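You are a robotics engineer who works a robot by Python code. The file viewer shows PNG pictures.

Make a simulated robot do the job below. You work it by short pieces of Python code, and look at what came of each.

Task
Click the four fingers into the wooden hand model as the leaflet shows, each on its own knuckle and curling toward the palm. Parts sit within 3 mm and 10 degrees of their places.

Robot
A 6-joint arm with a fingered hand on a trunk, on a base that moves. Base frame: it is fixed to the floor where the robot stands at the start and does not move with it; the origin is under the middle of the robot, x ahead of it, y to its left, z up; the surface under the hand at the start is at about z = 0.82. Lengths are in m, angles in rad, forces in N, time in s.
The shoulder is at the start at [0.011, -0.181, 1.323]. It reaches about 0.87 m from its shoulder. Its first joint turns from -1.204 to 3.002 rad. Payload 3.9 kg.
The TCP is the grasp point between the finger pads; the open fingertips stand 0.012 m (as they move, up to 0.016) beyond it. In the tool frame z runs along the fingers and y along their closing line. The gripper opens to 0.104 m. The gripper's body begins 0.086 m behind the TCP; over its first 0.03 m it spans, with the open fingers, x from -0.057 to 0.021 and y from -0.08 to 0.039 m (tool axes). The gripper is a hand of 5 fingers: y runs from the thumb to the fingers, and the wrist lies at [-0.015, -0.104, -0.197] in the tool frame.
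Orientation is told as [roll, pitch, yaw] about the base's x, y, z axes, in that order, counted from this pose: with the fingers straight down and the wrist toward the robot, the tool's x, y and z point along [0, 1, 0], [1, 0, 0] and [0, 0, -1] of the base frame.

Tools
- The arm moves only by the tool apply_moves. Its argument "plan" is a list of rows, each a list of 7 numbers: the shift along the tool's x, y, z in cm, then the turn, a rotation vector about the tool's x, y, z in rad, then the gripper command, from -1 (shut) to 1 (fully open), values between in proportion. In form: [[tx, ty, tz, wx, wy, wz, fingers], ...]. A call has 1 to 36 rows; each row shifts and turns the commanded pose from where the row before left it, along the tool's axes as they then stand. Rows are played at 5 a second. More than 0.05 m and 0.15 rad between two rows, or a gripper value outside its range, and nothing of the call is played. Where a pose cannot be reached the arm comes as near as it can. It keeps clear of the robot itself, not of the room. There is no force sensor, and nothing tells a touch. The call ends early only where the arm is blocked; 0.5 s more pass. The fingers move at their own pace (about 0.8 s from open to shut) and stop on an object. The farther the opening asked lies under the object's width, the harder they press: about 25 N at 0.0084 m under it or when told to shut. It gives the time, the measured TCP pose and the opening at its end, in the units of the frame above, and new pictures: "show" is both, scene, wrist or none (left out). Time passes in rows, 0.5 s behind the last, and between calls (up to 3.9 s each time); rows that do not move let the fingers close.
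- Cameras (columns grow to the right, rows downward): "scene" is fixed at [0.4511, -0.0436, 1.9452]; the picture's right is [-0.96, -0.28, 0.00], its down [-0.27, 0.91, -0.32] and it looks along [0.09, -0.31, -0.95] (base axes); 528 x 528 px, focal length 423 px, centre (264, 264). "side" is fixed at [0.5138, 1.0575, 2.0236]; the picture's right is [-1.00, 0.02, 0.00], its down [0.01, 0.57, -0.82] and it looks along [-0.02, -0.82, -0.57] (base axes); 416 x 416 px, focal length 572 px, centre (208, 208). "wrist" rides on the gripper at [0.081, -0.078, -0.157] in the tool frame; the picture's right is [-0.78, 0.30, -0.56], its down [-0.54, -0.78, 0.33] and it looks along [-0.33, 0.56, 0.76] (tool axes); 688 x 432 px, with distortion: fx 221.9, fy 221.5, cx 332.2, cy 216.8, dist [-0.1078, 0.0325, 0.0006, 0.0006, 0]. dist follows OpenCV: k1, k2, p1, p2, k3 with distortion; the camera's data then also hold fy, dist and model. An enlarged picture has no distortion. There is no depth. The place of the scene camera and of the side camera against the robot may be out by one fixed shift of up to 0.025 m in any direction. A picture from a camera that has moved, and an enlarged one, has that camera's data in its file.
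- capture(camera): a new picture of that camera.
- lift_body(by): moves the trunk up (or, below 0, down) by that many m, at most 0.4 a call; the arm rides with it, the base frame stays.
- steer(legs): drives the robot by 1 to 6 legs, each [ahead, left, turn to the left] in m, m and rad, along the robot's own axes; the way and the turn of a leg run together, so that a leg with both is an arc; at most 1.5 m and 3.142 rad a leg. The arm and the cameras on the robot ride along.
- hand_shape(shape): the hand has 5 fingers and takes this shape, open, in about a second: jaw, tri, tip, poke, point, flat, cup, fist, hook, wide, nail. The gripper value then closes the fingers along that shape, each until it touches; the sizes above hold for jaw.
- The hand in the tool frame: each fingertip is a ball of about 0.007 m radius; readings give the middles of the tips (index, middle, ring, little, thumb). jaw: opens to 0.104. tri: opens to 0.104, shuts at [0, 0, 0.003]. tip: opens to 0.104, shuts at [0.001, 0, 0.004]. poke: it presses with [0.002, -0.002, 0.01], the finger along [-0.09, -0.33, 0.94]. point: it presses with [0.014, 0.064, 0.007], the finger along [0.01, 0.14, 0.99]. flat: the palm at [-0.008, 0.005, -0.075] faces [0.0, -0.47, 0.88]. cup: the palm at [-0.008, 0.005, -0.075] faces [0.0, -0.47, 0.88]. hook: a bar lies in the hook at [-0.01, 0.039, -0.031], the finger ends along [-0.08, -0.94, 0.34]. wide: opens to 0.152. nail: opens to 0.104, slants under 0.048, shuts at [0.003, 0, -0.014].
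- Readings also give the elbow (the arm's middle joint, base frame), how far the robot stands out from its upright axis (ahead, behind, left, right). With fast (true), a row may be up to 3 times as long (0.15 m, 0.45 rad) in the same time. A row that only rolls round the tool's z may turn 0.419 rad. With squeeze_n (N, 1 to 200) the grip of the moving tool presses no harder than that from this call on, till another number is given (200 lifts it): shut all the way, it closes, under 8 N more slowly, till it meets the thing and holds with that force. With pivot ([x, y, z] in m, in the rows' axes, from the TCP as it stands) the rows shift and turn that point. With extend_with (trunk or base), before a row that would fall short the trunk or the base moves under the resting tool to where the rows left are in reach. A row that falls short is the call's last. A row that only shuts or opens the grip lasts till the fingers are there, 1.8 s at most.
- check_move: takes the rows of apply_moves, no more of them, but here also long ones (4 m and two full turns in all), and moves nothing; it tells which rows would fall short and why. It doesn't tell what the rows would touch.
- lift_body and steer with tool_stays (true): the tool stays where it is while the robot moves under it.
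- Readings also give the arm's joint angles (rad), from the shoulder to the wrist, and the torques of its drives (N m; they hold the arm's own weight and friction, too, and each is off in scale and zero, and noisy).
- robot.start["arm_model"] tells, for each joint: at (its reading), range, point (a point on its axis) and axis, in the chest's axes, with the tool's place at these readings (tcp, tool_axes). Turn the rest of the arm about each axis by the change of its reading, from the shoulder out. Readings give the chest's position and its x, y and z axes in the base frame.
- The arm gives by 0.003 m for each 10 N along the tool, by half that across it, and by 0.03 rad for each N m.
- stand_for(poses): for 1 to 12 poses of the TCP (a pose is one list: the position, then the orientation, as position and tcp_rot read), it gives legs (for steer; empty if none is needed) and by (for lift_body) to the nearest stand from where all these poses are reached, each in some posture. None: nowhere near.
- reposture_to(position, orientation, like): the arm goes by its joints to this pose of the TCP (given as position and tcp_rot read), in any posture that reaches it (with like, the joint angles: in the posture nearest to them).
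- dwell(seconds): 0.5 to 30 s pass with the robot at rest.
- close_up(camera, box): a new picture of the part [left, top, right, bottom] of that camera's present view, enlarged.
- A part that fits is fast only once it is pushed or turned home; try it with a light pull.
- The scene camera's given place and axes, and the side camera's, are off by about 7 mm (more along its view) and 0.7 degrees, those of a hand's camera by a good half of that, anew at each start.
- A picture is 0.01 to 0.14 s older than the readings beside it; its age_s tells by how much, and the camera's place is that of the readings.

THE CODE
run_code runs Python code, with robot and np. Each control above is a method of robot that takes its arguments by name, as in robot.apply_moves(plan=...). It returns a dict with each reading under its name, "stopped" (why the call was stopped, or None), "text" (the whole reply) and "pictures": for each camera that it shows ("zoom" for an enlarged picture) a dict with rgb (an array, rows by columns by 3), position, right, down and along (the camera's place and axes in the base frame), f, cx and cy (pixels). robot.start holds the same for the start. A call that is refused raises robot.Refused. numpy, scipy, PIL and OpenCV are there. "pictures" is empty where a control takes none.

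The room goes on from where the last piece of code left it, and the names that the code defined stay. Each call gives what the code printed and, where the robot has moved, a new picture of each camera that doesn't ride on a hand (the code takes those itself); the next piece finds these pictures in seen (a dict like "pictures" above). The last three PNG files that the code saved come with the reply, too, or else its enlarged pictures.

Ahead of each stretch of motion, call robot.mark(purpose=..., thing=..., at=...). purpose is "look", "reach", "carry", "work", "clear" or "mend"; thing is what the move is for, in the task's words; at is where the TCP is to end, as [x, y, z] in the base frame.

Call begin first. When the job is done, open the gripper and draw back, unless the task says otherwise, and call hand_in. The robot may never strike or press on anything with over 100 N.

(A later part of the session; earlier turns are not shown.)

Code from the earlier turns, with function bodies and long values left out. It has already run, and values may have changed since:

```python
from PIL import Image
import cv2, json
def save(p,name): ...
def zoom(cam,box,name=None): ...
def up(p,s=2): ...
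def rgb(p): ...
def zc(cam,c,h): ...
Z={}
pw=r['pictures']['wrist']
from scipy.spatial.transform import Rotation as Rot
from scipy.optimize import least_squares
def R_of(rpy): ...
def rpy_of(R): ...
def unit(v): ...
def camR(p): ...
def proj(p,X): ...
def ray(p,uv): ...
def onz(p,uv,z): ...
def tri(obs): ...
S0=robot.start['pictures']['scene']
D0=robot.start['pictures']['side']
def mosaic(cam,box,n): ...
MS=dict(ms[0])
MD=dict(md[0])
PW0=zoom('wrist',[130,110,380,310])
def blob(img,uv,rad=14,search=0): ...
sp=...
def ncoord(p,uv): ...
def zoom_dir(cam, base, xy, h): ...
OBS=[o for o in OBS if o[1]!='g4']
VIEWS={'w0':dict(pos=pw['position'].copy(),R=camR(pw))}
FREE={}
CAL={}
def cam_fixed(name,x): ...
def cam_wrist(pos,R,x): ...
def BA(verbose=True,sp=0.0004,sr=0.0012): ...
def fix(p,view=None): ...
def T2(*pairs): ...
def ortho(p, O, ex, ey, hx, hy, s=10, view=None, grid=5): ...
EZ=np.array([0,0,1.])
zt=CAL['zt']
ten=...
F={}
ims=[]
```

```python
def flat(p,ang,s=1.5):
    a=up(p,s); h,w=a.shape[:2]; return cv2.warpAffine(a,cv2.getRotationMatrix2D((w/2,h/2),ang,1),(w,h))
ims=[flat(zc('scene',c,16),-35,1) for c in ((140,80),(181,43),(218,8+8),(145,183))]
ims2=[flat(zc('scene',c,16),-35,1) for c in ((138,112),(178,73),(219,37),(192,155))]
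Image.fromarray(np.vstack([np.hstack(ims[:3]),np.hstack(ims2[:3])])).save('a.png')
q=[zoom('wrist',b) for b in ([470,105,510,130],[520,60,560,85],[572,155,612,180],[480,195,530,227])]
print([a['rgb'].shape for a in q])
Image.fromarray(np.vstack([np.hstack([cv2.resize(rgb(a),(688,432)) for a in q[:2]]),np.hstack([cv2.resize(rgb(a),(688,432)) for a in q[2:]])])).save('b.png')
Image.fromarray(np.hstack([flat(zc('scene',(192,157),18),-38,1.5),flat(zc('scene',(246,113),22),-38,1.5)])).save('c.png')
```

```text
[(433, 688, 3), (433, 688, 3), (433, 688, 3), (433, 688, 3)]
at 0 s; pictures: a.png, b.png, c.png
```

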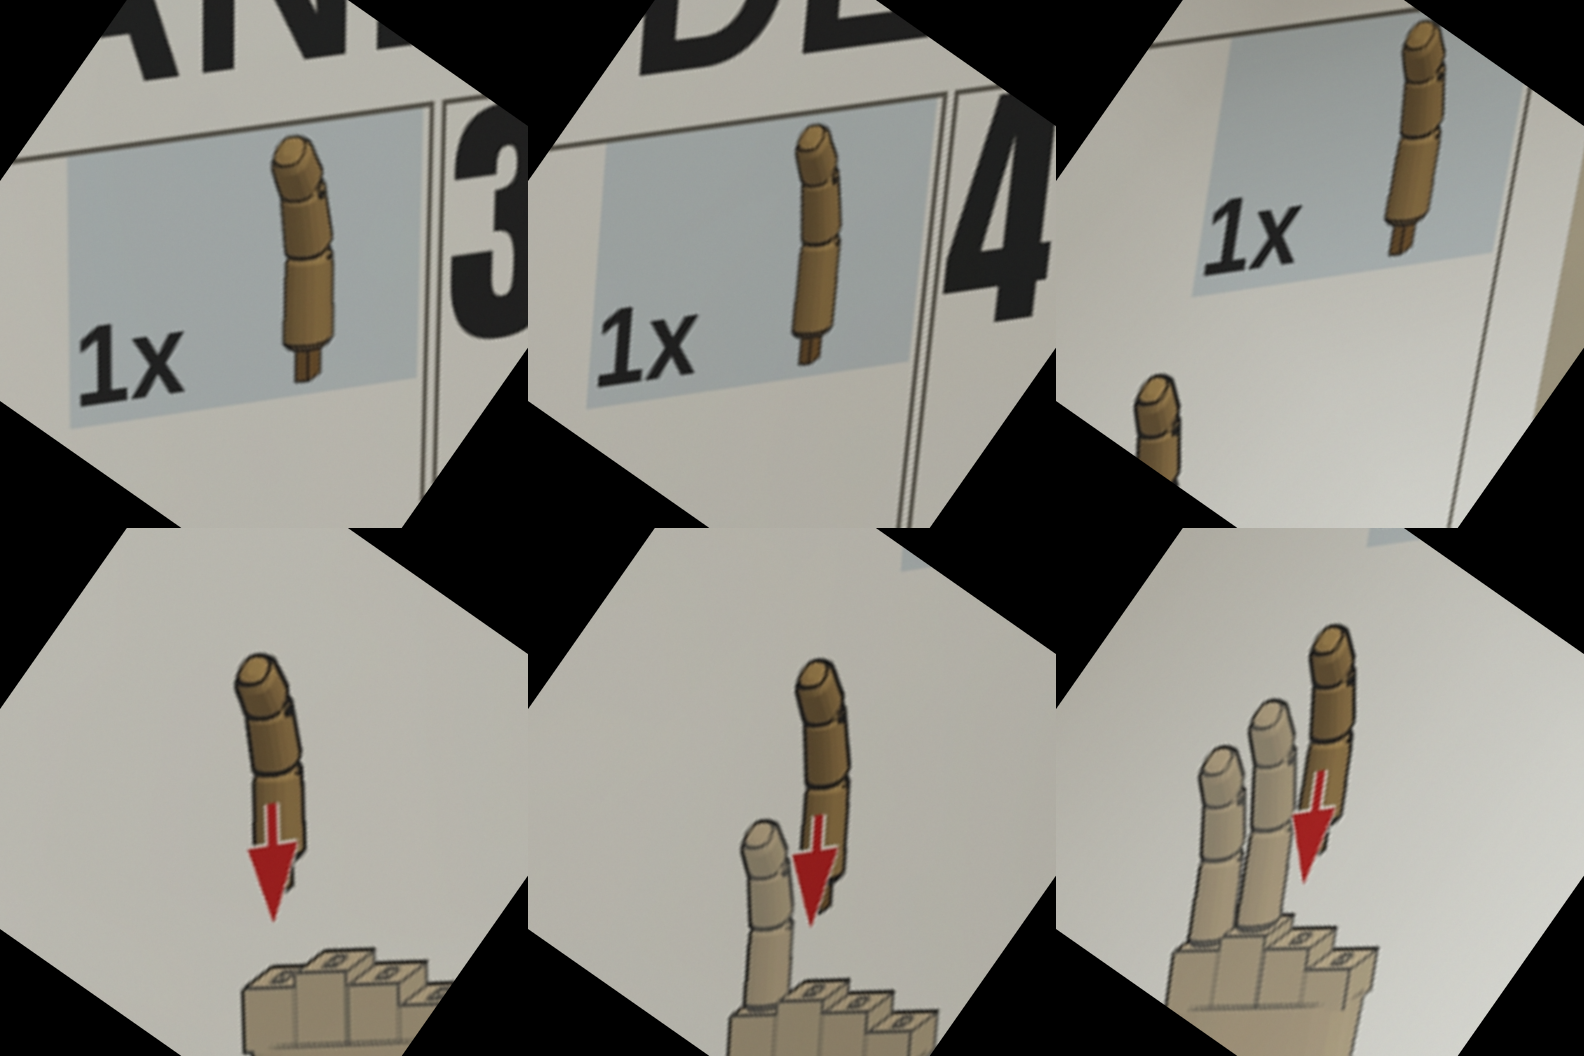

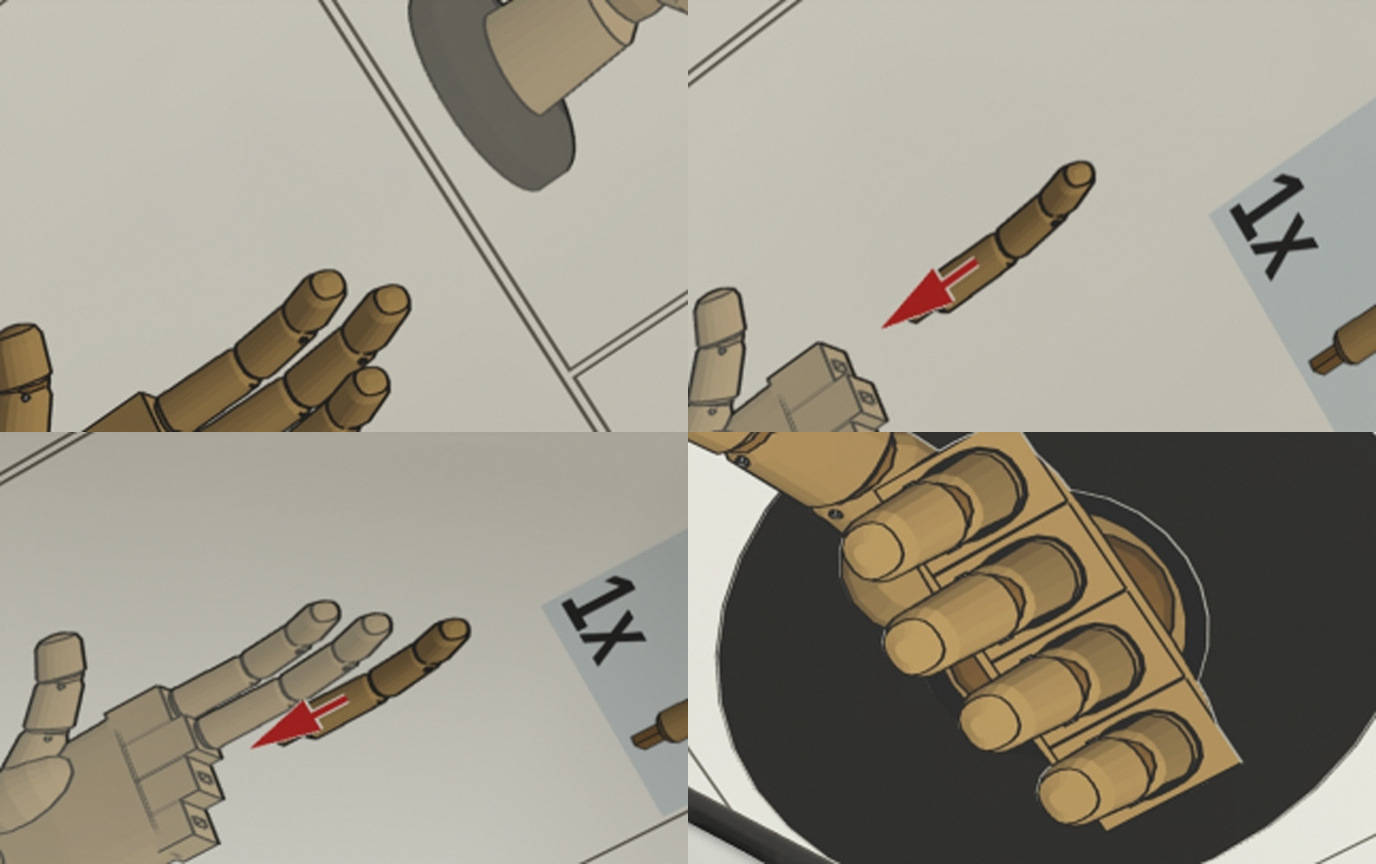

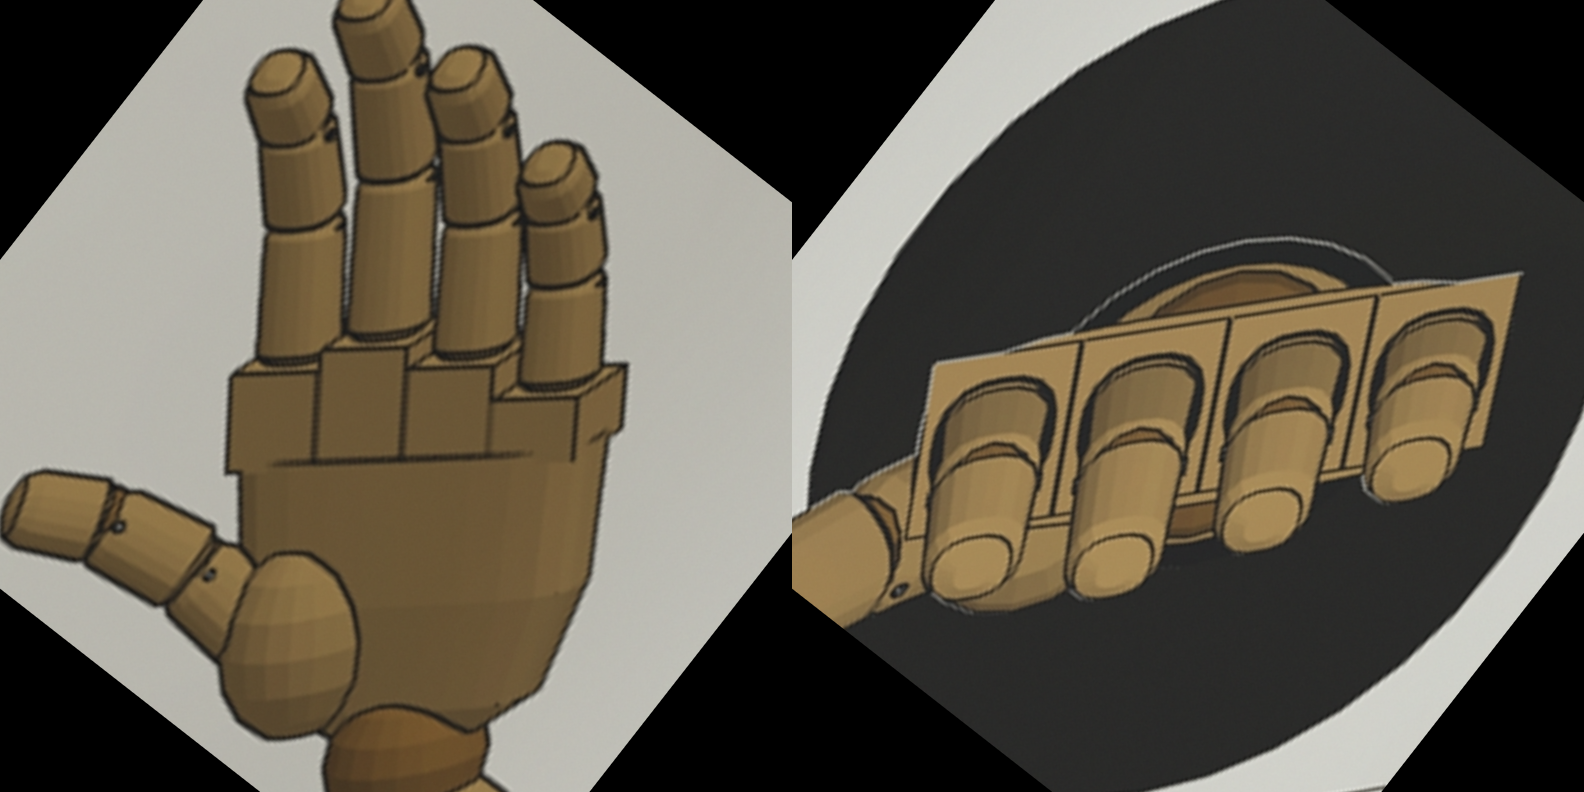

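```python
sc_={'little':[(261,201),(306,236),(233,325),(188,292)],'ring':[(428,314),(475,349),(399,438),(353,405)],'mid':[(599,433),(648,469),(571,564),(524,527)],'idx':[(776,580),(825,617),(747,710),(699,673)]}
sd_={'little':[(216,384),(267,392),(222,465),(169,455)],'ring':[(408,369),(461,377),(418,450),(365,440)],'mid':[(605,377),(659,385),(616,459),(561,449)],'idx':[(802,462),(857,471),(815,546),(760,535)]}
def sockets():
    K={}
    for k in sc_:
        P=np.array([T2((Z['scK'],np.array(a)/2),(Z['sdK'],np.array(b)/2.5))[0] for a,b in zip(sc_[k],sd_[k])])
        K[k]=P.mean(0)
        print(k,K[k],[round(1000*np.linalg.norm(P[i]-P[(i+1)%4]),2) for i in range(4)])
    n=K['idx']-K['little']; n[2]=0; print('pitch',np.linalg.norm(n)/3); n=unit(n); c=np.cross(EZ,n)
    return K,n,c
K,nH,cH=sockets(); print(nH,cH,np.degrees(np.arctan2(nH[1],nH[0])))
# surroundings
for n,a,b in (('leaflet corner',(386,471),None),):
    pass
print('leaflet low corner',T2((S0,(152.3,254.5)),(D0,(119,191))))
print('leaflet low right',T2((S0,(279,116)),(D0,(179.5,128))))
print('leaflet top left',T2((S0,(40,142)),(D0,(56.5,95.5))))
print('red cloth',T2((MS,(838,317)),(MD,(489,209))),T2((MS,(905,266)),(MD,(526,186))))
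print('blue cloth',T2((MS,(527,659)),(MD,(297,452))),T2((MS,(590,399)),(MD,(332,378))))
print('other table edge',T2((MS,(1542,151)),(MD,(1000,35))))
fS=fix(MS)
for uv in ((990,0),(1584,400),(1584,760),(1000,1584)): print('edge',onz(fS,uv,zt))
print('base',onz(fS,(985,878),zt+0.012),onz(fS,(858,878),zt+0.012))
print('shelf',onz(fix(S0),(0,426),1.05),onz(fix(S0),(152,256),1.05))
p=zoom('scene',[0,0,528,528]); 
Image.fromarray(up(D0,2.5)).save('a.png')
```

```text
little [ 0.5633 -0.2717  0.9795] [np.float64(5.85), np.float64(11.32), np.float64(5.72), np.float64(11.57)]
ring [ 0.5433 -0.2637  0.9876] [np.float64(5.9), np.float64(11.32), np.float64(5.67), np.float64(11.49)]
mid [ 0.5233 -0.2558  0.9925] [np.float64(5.99), np.float64(11.79), np.float64(5.97), np.float64(11.66)]
idx [ 0.5033 -0.2477  0.9876] [np.float64(6.04), np.float64(11.65), np.float64(5.94), np.float64(11.64)]
pitch 0.021518618812277252
[-0.9284  0.3716  0.    ] [-0.3716 -0.9284  0.    ] 158.18505448636245
leaflet low corner (array([ 0.7369, -0.2725,  1.1638]), [np.float64(0.0008340425471813227), np.float64(0.0008340425471813265)])
leaflet low right (array([ 0.583 , -0.6723,  1.1505]), [np.float64(0.003584369821751928), np.float64(0.0035843698217519044)])
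leaflet top left (array([ 0.8737, -0.324 ,  1.4207]), [np.float64(0.005540736883863289), np.float64(0.005540736883862854)])
red cloth (array([ 0.6785, -0.4978,  0.8333]), [np.float64(0.0006943660554555134), np.float64(0.00069436605545553)]) (array([ 0.6594, -0.5394,  0.8175]), [np.float64(0.0002138895150943564), np.float64(0.0002138895150943003)])
blue cloth (array([ 0.7656, -0.2961,  0.8296]), [np.float64(0.0005788889278805467), np.float64(0.0005788889278805598)]) (array([ 0.7844, -0.4454,  0.759 ]), [np.float64(0.016349625175763948), np.float64(0.016349625175764135)])
other table edge (array([ 0.3722, -0.6893,  0.8169]), [np.float64(3.544096433076408e-05), np.float64(3.544096433080257e-05)])
edge [ 0.662  -0.6941  0.8164]
edge [ 0.3233 -0.5643  0.8164]
edge [ 0.285  -0.3897  0.8164]
edge [0.443  0.022  0.8164]
base [ 0.5333 -0.2578  0.8284] [ 0.5879 -0.2418  0.8284]
shelf [0.9398 0.1232 1.05  ] [ 0.779  -0.3002  1.05  ]
at 0 s; pictures: a.png
```

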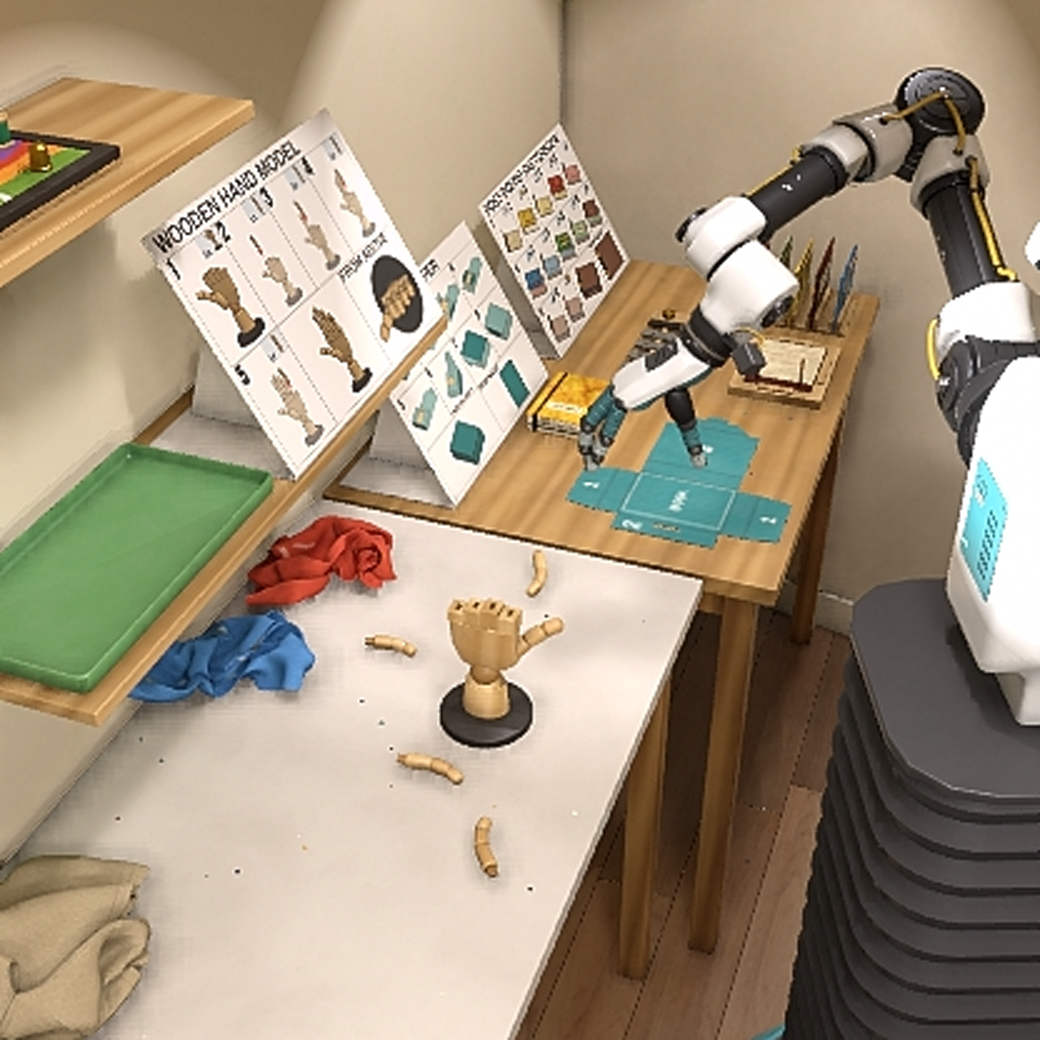

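```python
AM=robot.start['arm_model']; JI=[0,1,3,4,5,6]
q0=np.array(AM['at']); PT=np.array(AM['point']); AX=np.array(AM['axis']); RG=np.array(AM['range'])
Tt=np.array(AM['tcp']); Rt=np.array(AM['tool_axes']).T; U,_,Vt=np.linalg.svd(Rt); Rt=U@Vt
def rod(a,t):
    a=a/np.linalg.norm(a); Kx=np.array([[0,-a[2],a[1]],[a[2],0,-a[0]],[-a[1],a[0],0]]); return np.eye(3)+np.sin(t)*Kx+(1-np.cos(t))*Kx@Kx
def fk(q,ch):
    R=ch[1].copy(); t=ch[0].copy(); pts=[];axs=[]
    for j in JI:
        pts.append(R@PT[j]+t); axs.append(R@unit(AX[j]))
        Rj=rod(AX[j],q[j]-q0[j]); t=t+R@(PT[j]-Rj@PT[j]); R=R@Rj
    return R@Tt+t,R@Rt,np.array(pts),np.array(axs)
def ik(p,R,ch,q,it=60):
    q=np.array(q,float)
    for i in range(it):
        t,Rc,pts,axs=fk(q,ch); e=np.r_[p-t,0.3*Rot.from_matrix(R@Rc.T).as_rotvec()]
        if np.linalg.norm(e)<1e-5: break
        J=np.vstack([np.cross(axs,t-pts).T,0.3*axs.T]); d=J.T@np.linalg.solve(J@J.T+1e-5*np.eye(6),e)
        d*=min(1,0.4/np.abs(d).max()); q[JI]+=d; q=np.clip(q,RG[:,0],RG[:,1])
    return q,np.linalg.norm(e)
def allik(p,R,ch,n=24):
    rs=np.random.RandomState(0); out=[]
    for i in range(n):
        q,e=ik(p,R,ch,RG[:,0]+(RG[:,1]-RG[:,0])*(0.1+0.8*rs.rand(7)),40)
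        if e<1e-4 and not any(np.abs(q-o).max()<0.02 for o in out): out.append(q)
    return out
def chest(r): return np.array(r['chest position']),np.array(r['chest axes']).T
CH0=chest(robot.start)
t,R,pts,axs=fk(q0,CH0); print(t,robot.start['position']); print((pts-t)@R); print(axs@R)
def Rgrasp(a,n,opt,th):
    z=-n*np.cos(th)-a*np.sin(th); x=a*np.cos(th)-n*np.sin(th)
    if opt==2: x=-x
    return np.column_stack([x,np.cross(z,x),z])
def CH(x,y,h,dz):
    Rz=rod(EZ,h); return np.array([x,y,0])+Rz@np.array([-0.029,-0.002,1.3216+dz]),Rz@CH0[1]
for ch in (CH(0,0,0,0),CH(0.08,-0.03,0,-0.1)):
  print('chest',ch[0])
  for k in 'ABCD':
    for opt in (1,2):
        R=Rgrasp(F[k]['a'],EZ,opt,np.radians(10)); s=allik(F[k]['O']+0.018*F[k]['a'],R,ch,14); print(k,opt,[x.round(2) for x in s])
  for opt,th in ((1,40),(2,10)):
    R=Rgrasp(EZ,nH,opt,np.radians(th)); s=allik(K['ring']+0.02*EZ,R,ch,14); print('ins',opt,[x.round(2) for x in s])
```

```text
[ 0.3485 -0.2631  1.186 ] [0.3508, -0.2681, 1.1843]
[[ 0.1524 -0.3385 -0.1366]
 [ 0.0827 -0.3385 -0.1365]
 [-0.2085 -0.3184 -0.2954]
 [-0.1723 -0.2247 -0.2814]
 [-0.015  -0.1044 -0.1972]
 [-0.015  -0.0713 -0.1533]]
[[-1.     -0.0008  0.0016]
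 [ 0.0009 -0.9982  0.0601]
 [ 0.4757 -0.0525 -0.8781]
 [ 0.5776  0.7715  0.2668]
 [ 0.6193 -0.6271  0.4725]
 [-0.      0.6019  0.7986]]
chest [-0.029  -0.002   1.3216]
A 1 [array([ 0.22,  0.82,  0.  ,  0.8 , -1.87,  0.69,  2.17]), array([ 0.18,  0.72,  0.  ,  1.2 ,  0.81, -0.8 , -0.44])]
A 2 []
B 1 []
B 2 []
C 1 [array([ 0.83,  0.07,  0.  ,  0.63,  0.69, -1.23, -1.6 ])]
C 2 []
D 1 []
D 2 [array([ 0.34, -0.03,  0.  ,  1.25, -2.79,  1.02,  2.78]), array([ 0.33, -0.31,  0.  ,  1.33,  0.04, -1.09, -0.26])]
ins 1 [array([ 0.3 , -0.12,  0.  ,  1.87,  2.12,  1.54, -1.2 ]), array([ 0.33, -0.28,  0.  ,  1.47, -1.22, -1.38,  2.27])]
ins 2 [array([-0.05,  0.46,  0.  ,  1.66, -1.75,  0.29,  0.73]), array([-0.06,  0.23,  0.  ,  2.  ,  0.59, -0.52, -1.79])]
chest [ 0.051  -0.032   1.2216]
A 1 []
A 2 []
B 1 [array([ 0.94,  0.41,  0.  ,  0.66,  0.9 , -1.6 , -1.78])]
B 2 [array([ 0.7 ,  0.04,  0.  ,  0.94, -0.63, -1.55,  1.73]), array([ 0.68,  0.26,  0.  ,  1.18,  2.69,  1.69, -1.61])]
C 1 [array([ 0.49,  0.25,  0.  ,  1.28, -2.3 ,  1.5 ,  1.72]), array([ 0.47,  0.03,  0.  ,  1.58,  0.61, -1.68, -1.21])]
C 2 [array([ 0.58, -0.4 ,  0.  ,  1.04, -0.99, -1.76,  1.97]), array([ 0.55, -0.25,  0.  ,  1.42,  2.19,  1.91, -1.5 ])]
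D 1 []
D 2 []
ins 1 []
ins 2 [array([-0.19,  0.18,  0.  ,  2.45,  0.36, -0.81, -1.56])]
at 0 s; pictures: none, as the robot has not moved
```

```python
def chain(pts,rs,step=0.006):
    out=[]
    for i in range(len(pts)-1):
        a,b=np.array(pts[i],float),np.array(pts[i+1],float); n=max(1,int(np.ceil(np.linalg.norm(b-a)/step)))
        for t in np.arange(n+(i==len(pts)-2))/n: out.append(np.r_[a+(b-a)*t,rs[i]+(rs[i+1]-rs[i])*t])
    return np.array(out)
def arm_spheres(pts,axs):
    w=pts[4]; a6=axs[4]; a5=axs[3]; f=w-a6*0.0617
    return np.vstack([chain([w-a6*0.075,w+a6*0.005],[0.043,0.048],0.02),chain([f,f-a5*0.07,pts[3],pts[2]],[0.043,0.04,0.036,0.05],0.03),chain([pts[2],pts[1]],[0.055,0.05],0.04),chain([w,w+axs[5]*0.06,w+axs[5]*0.085],[0.045,0.035,0.031],0.02)])
def draw(p,sph,s=1,col=(255,0,0)):
    im=up(p,s).copy(); q=fix(p); uv=proj(q,sph[:,:3]); d=(sph[:,:3]-q['position'])@q['along']
    for (u,v),dd,r in zip(uv,d,sph[:,3]):
        if dd>0.01 and abs(u)<5000 and abs(v)<5000: cv2.circle(im,(int(u*s*16),int(v*s*16)),int(r*q['f']/dd*s*16),col,1,cv2.LINE_AA,4)
    return im
P0=np.array(robot.start['position']); Rs0=R_of(robot.start['tcp_rot'])
Z['h_sc']=zoom('scene',[296,246,396,346]); Z['h_sd']=zoom('side',[222,118,302,198]); Z['h_w']=zoom('wrist',[270,150,540,350])
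tips=np.array([np.r_[P0+Rs0@np.array(t),0.007] for t in robot.start['fingertips']])
Image.fromarray(np.hstack([draw(Z['h_sc'],tips,832/528),draw(Z['h_sd'],tips,2)])).save('a.png')
Image.fromarray(draw(Z['h_w'],tips,2)).save('b.png')
t,R,pts,axs=fk(q0,CH0); sph=arm_spheres(pts+(P0-t),axs)
Image.fromarray(np.hstack([draw(zoom('scene',[290,160,528,398]),sph,832/528),draw(zoom('side',[220,10,416,206]),sph,2)])).save('c.png')
```

```text
at 0 s; pictures: a.png, b.png, c.png
```

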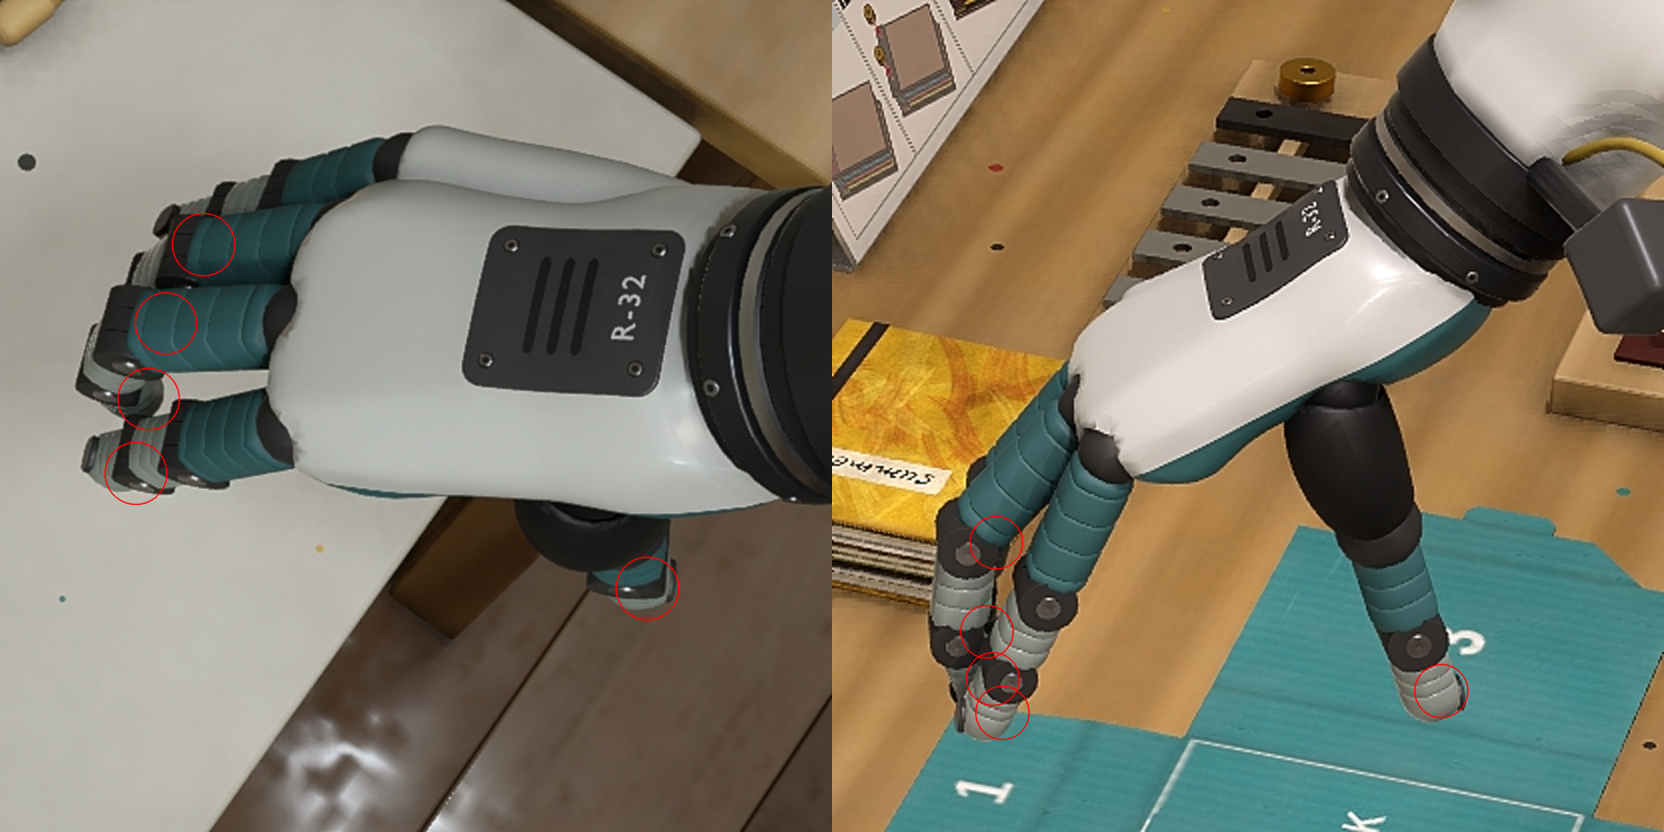

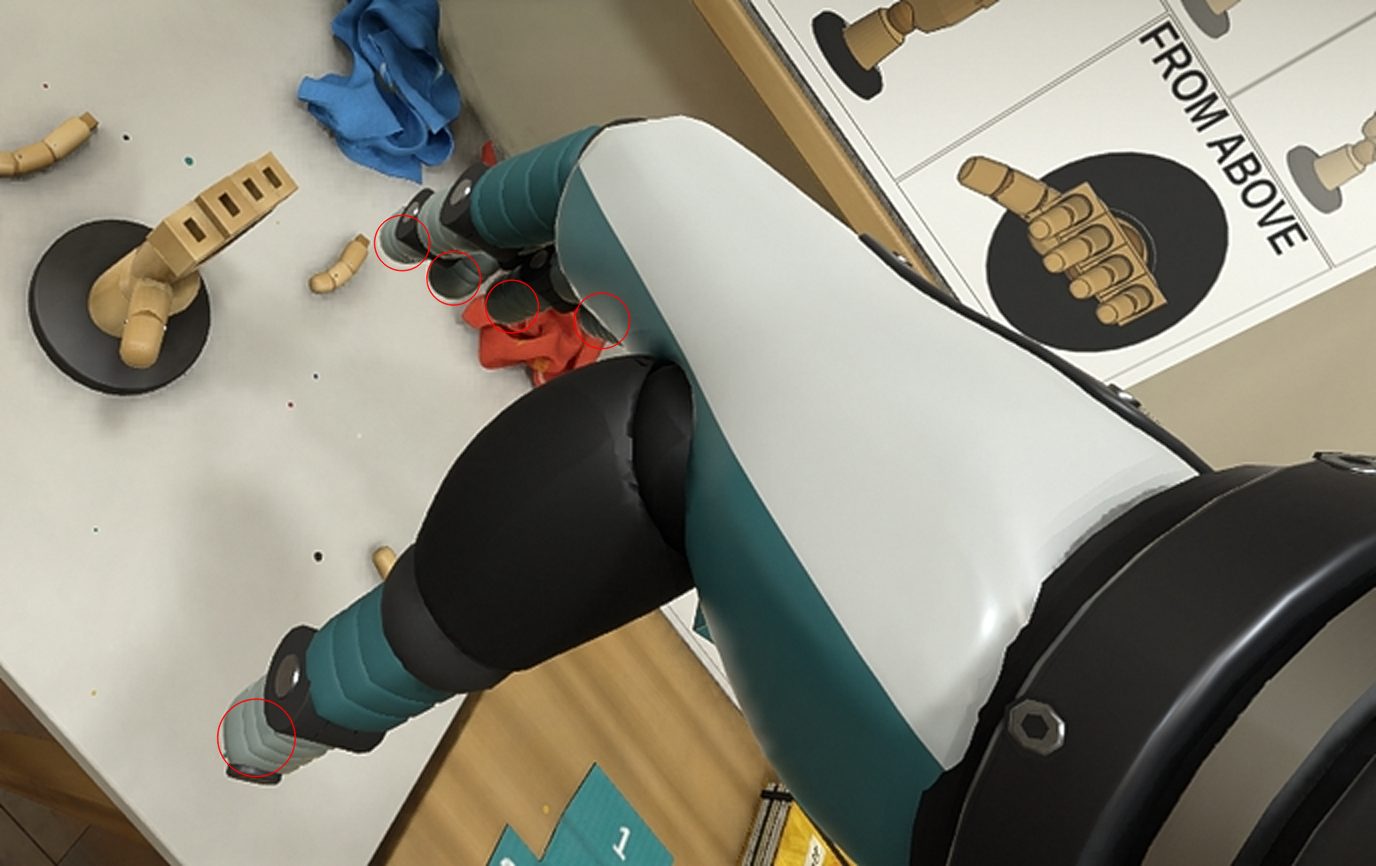

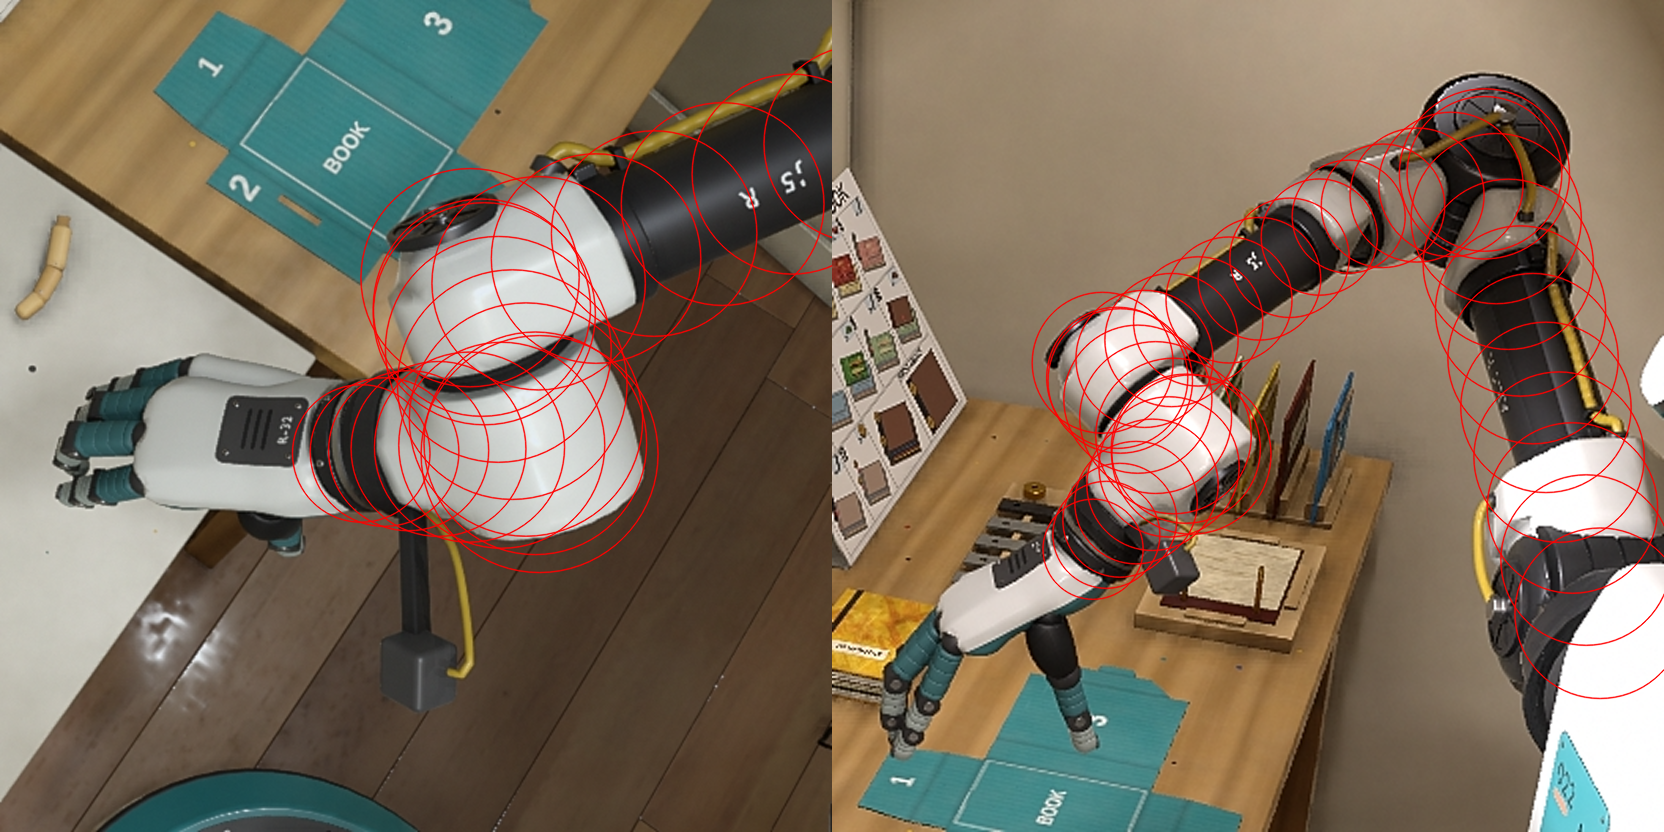

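```python
sS=832/528
feat={'iPIP':((216,607),(461,194),(203,482)),'iDIP':((179,682),(417,207),(138,487)),'tIP':((586,646),(287,676),(630,591)),'scr1':((639,276),(1036,727),None),'scr2':((550,196),(1350,460),(711,387)),'mPIP':((133,552),None,(130,368)),'iMCP':((271,450),None,(275,425))}
for k,(a,b,c) in feat.items():
    prs=[(Z['h_sd'],np.array(a)/2)]+([(Z['h_w'],np.array(b)/2)] if b else [])+([(Z['h_sc'],np.array(c)/sS)] if c else [])
    X,e=T2(*prs); print(k,(X-P0)@Rs0,np.array(e))
off=np.array([0.003,0.001,-0.001])
Image.fromarray(np.hstack([ortho(Z['h_sd'],P0+off+Rs0@np.array([x,0,-0.06]),-Rs0[:,1],-Rs0[:,2],80,80,s=5,grid=10) for x in (0.0,0.012)])).save('a.png')
Image.fromarray(np.hstack([ortho(Z['h_w'],P0+Rs0@np.array([x,0,-0.06]),-Rs0[:,1],-Rs0[:,2],80,80,s=5,grid=10) for x in (0.0,0.012)])).save('b.png')
```

```text
iPIP [ 0.0147  0.0461 -0.0344] [0.0011 0.0003 0.0012]
iDIP [ 0.0132  0.0565 -0.0112] [0.0007 0.0006 0.0003]
tIP [ 0.0076 -0.0508 -0.0168] [0.0004 0.0005 0.0007]
scr1 [ 0.0118 -0.0555 -0.1279] [0.0003 0.0003]
scr2 [ 0.0007 -0.0333 -0.1448] [0.0003 0.0004 0.0001]
mPIP [-0.0043  0.067  -0.0396] [0.0007 0.0007]
iMCP [ 0.0108  0.0355 -0.0786] [0.0012 0.0012]
at 0 s; pictures: a.png, b.png
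```

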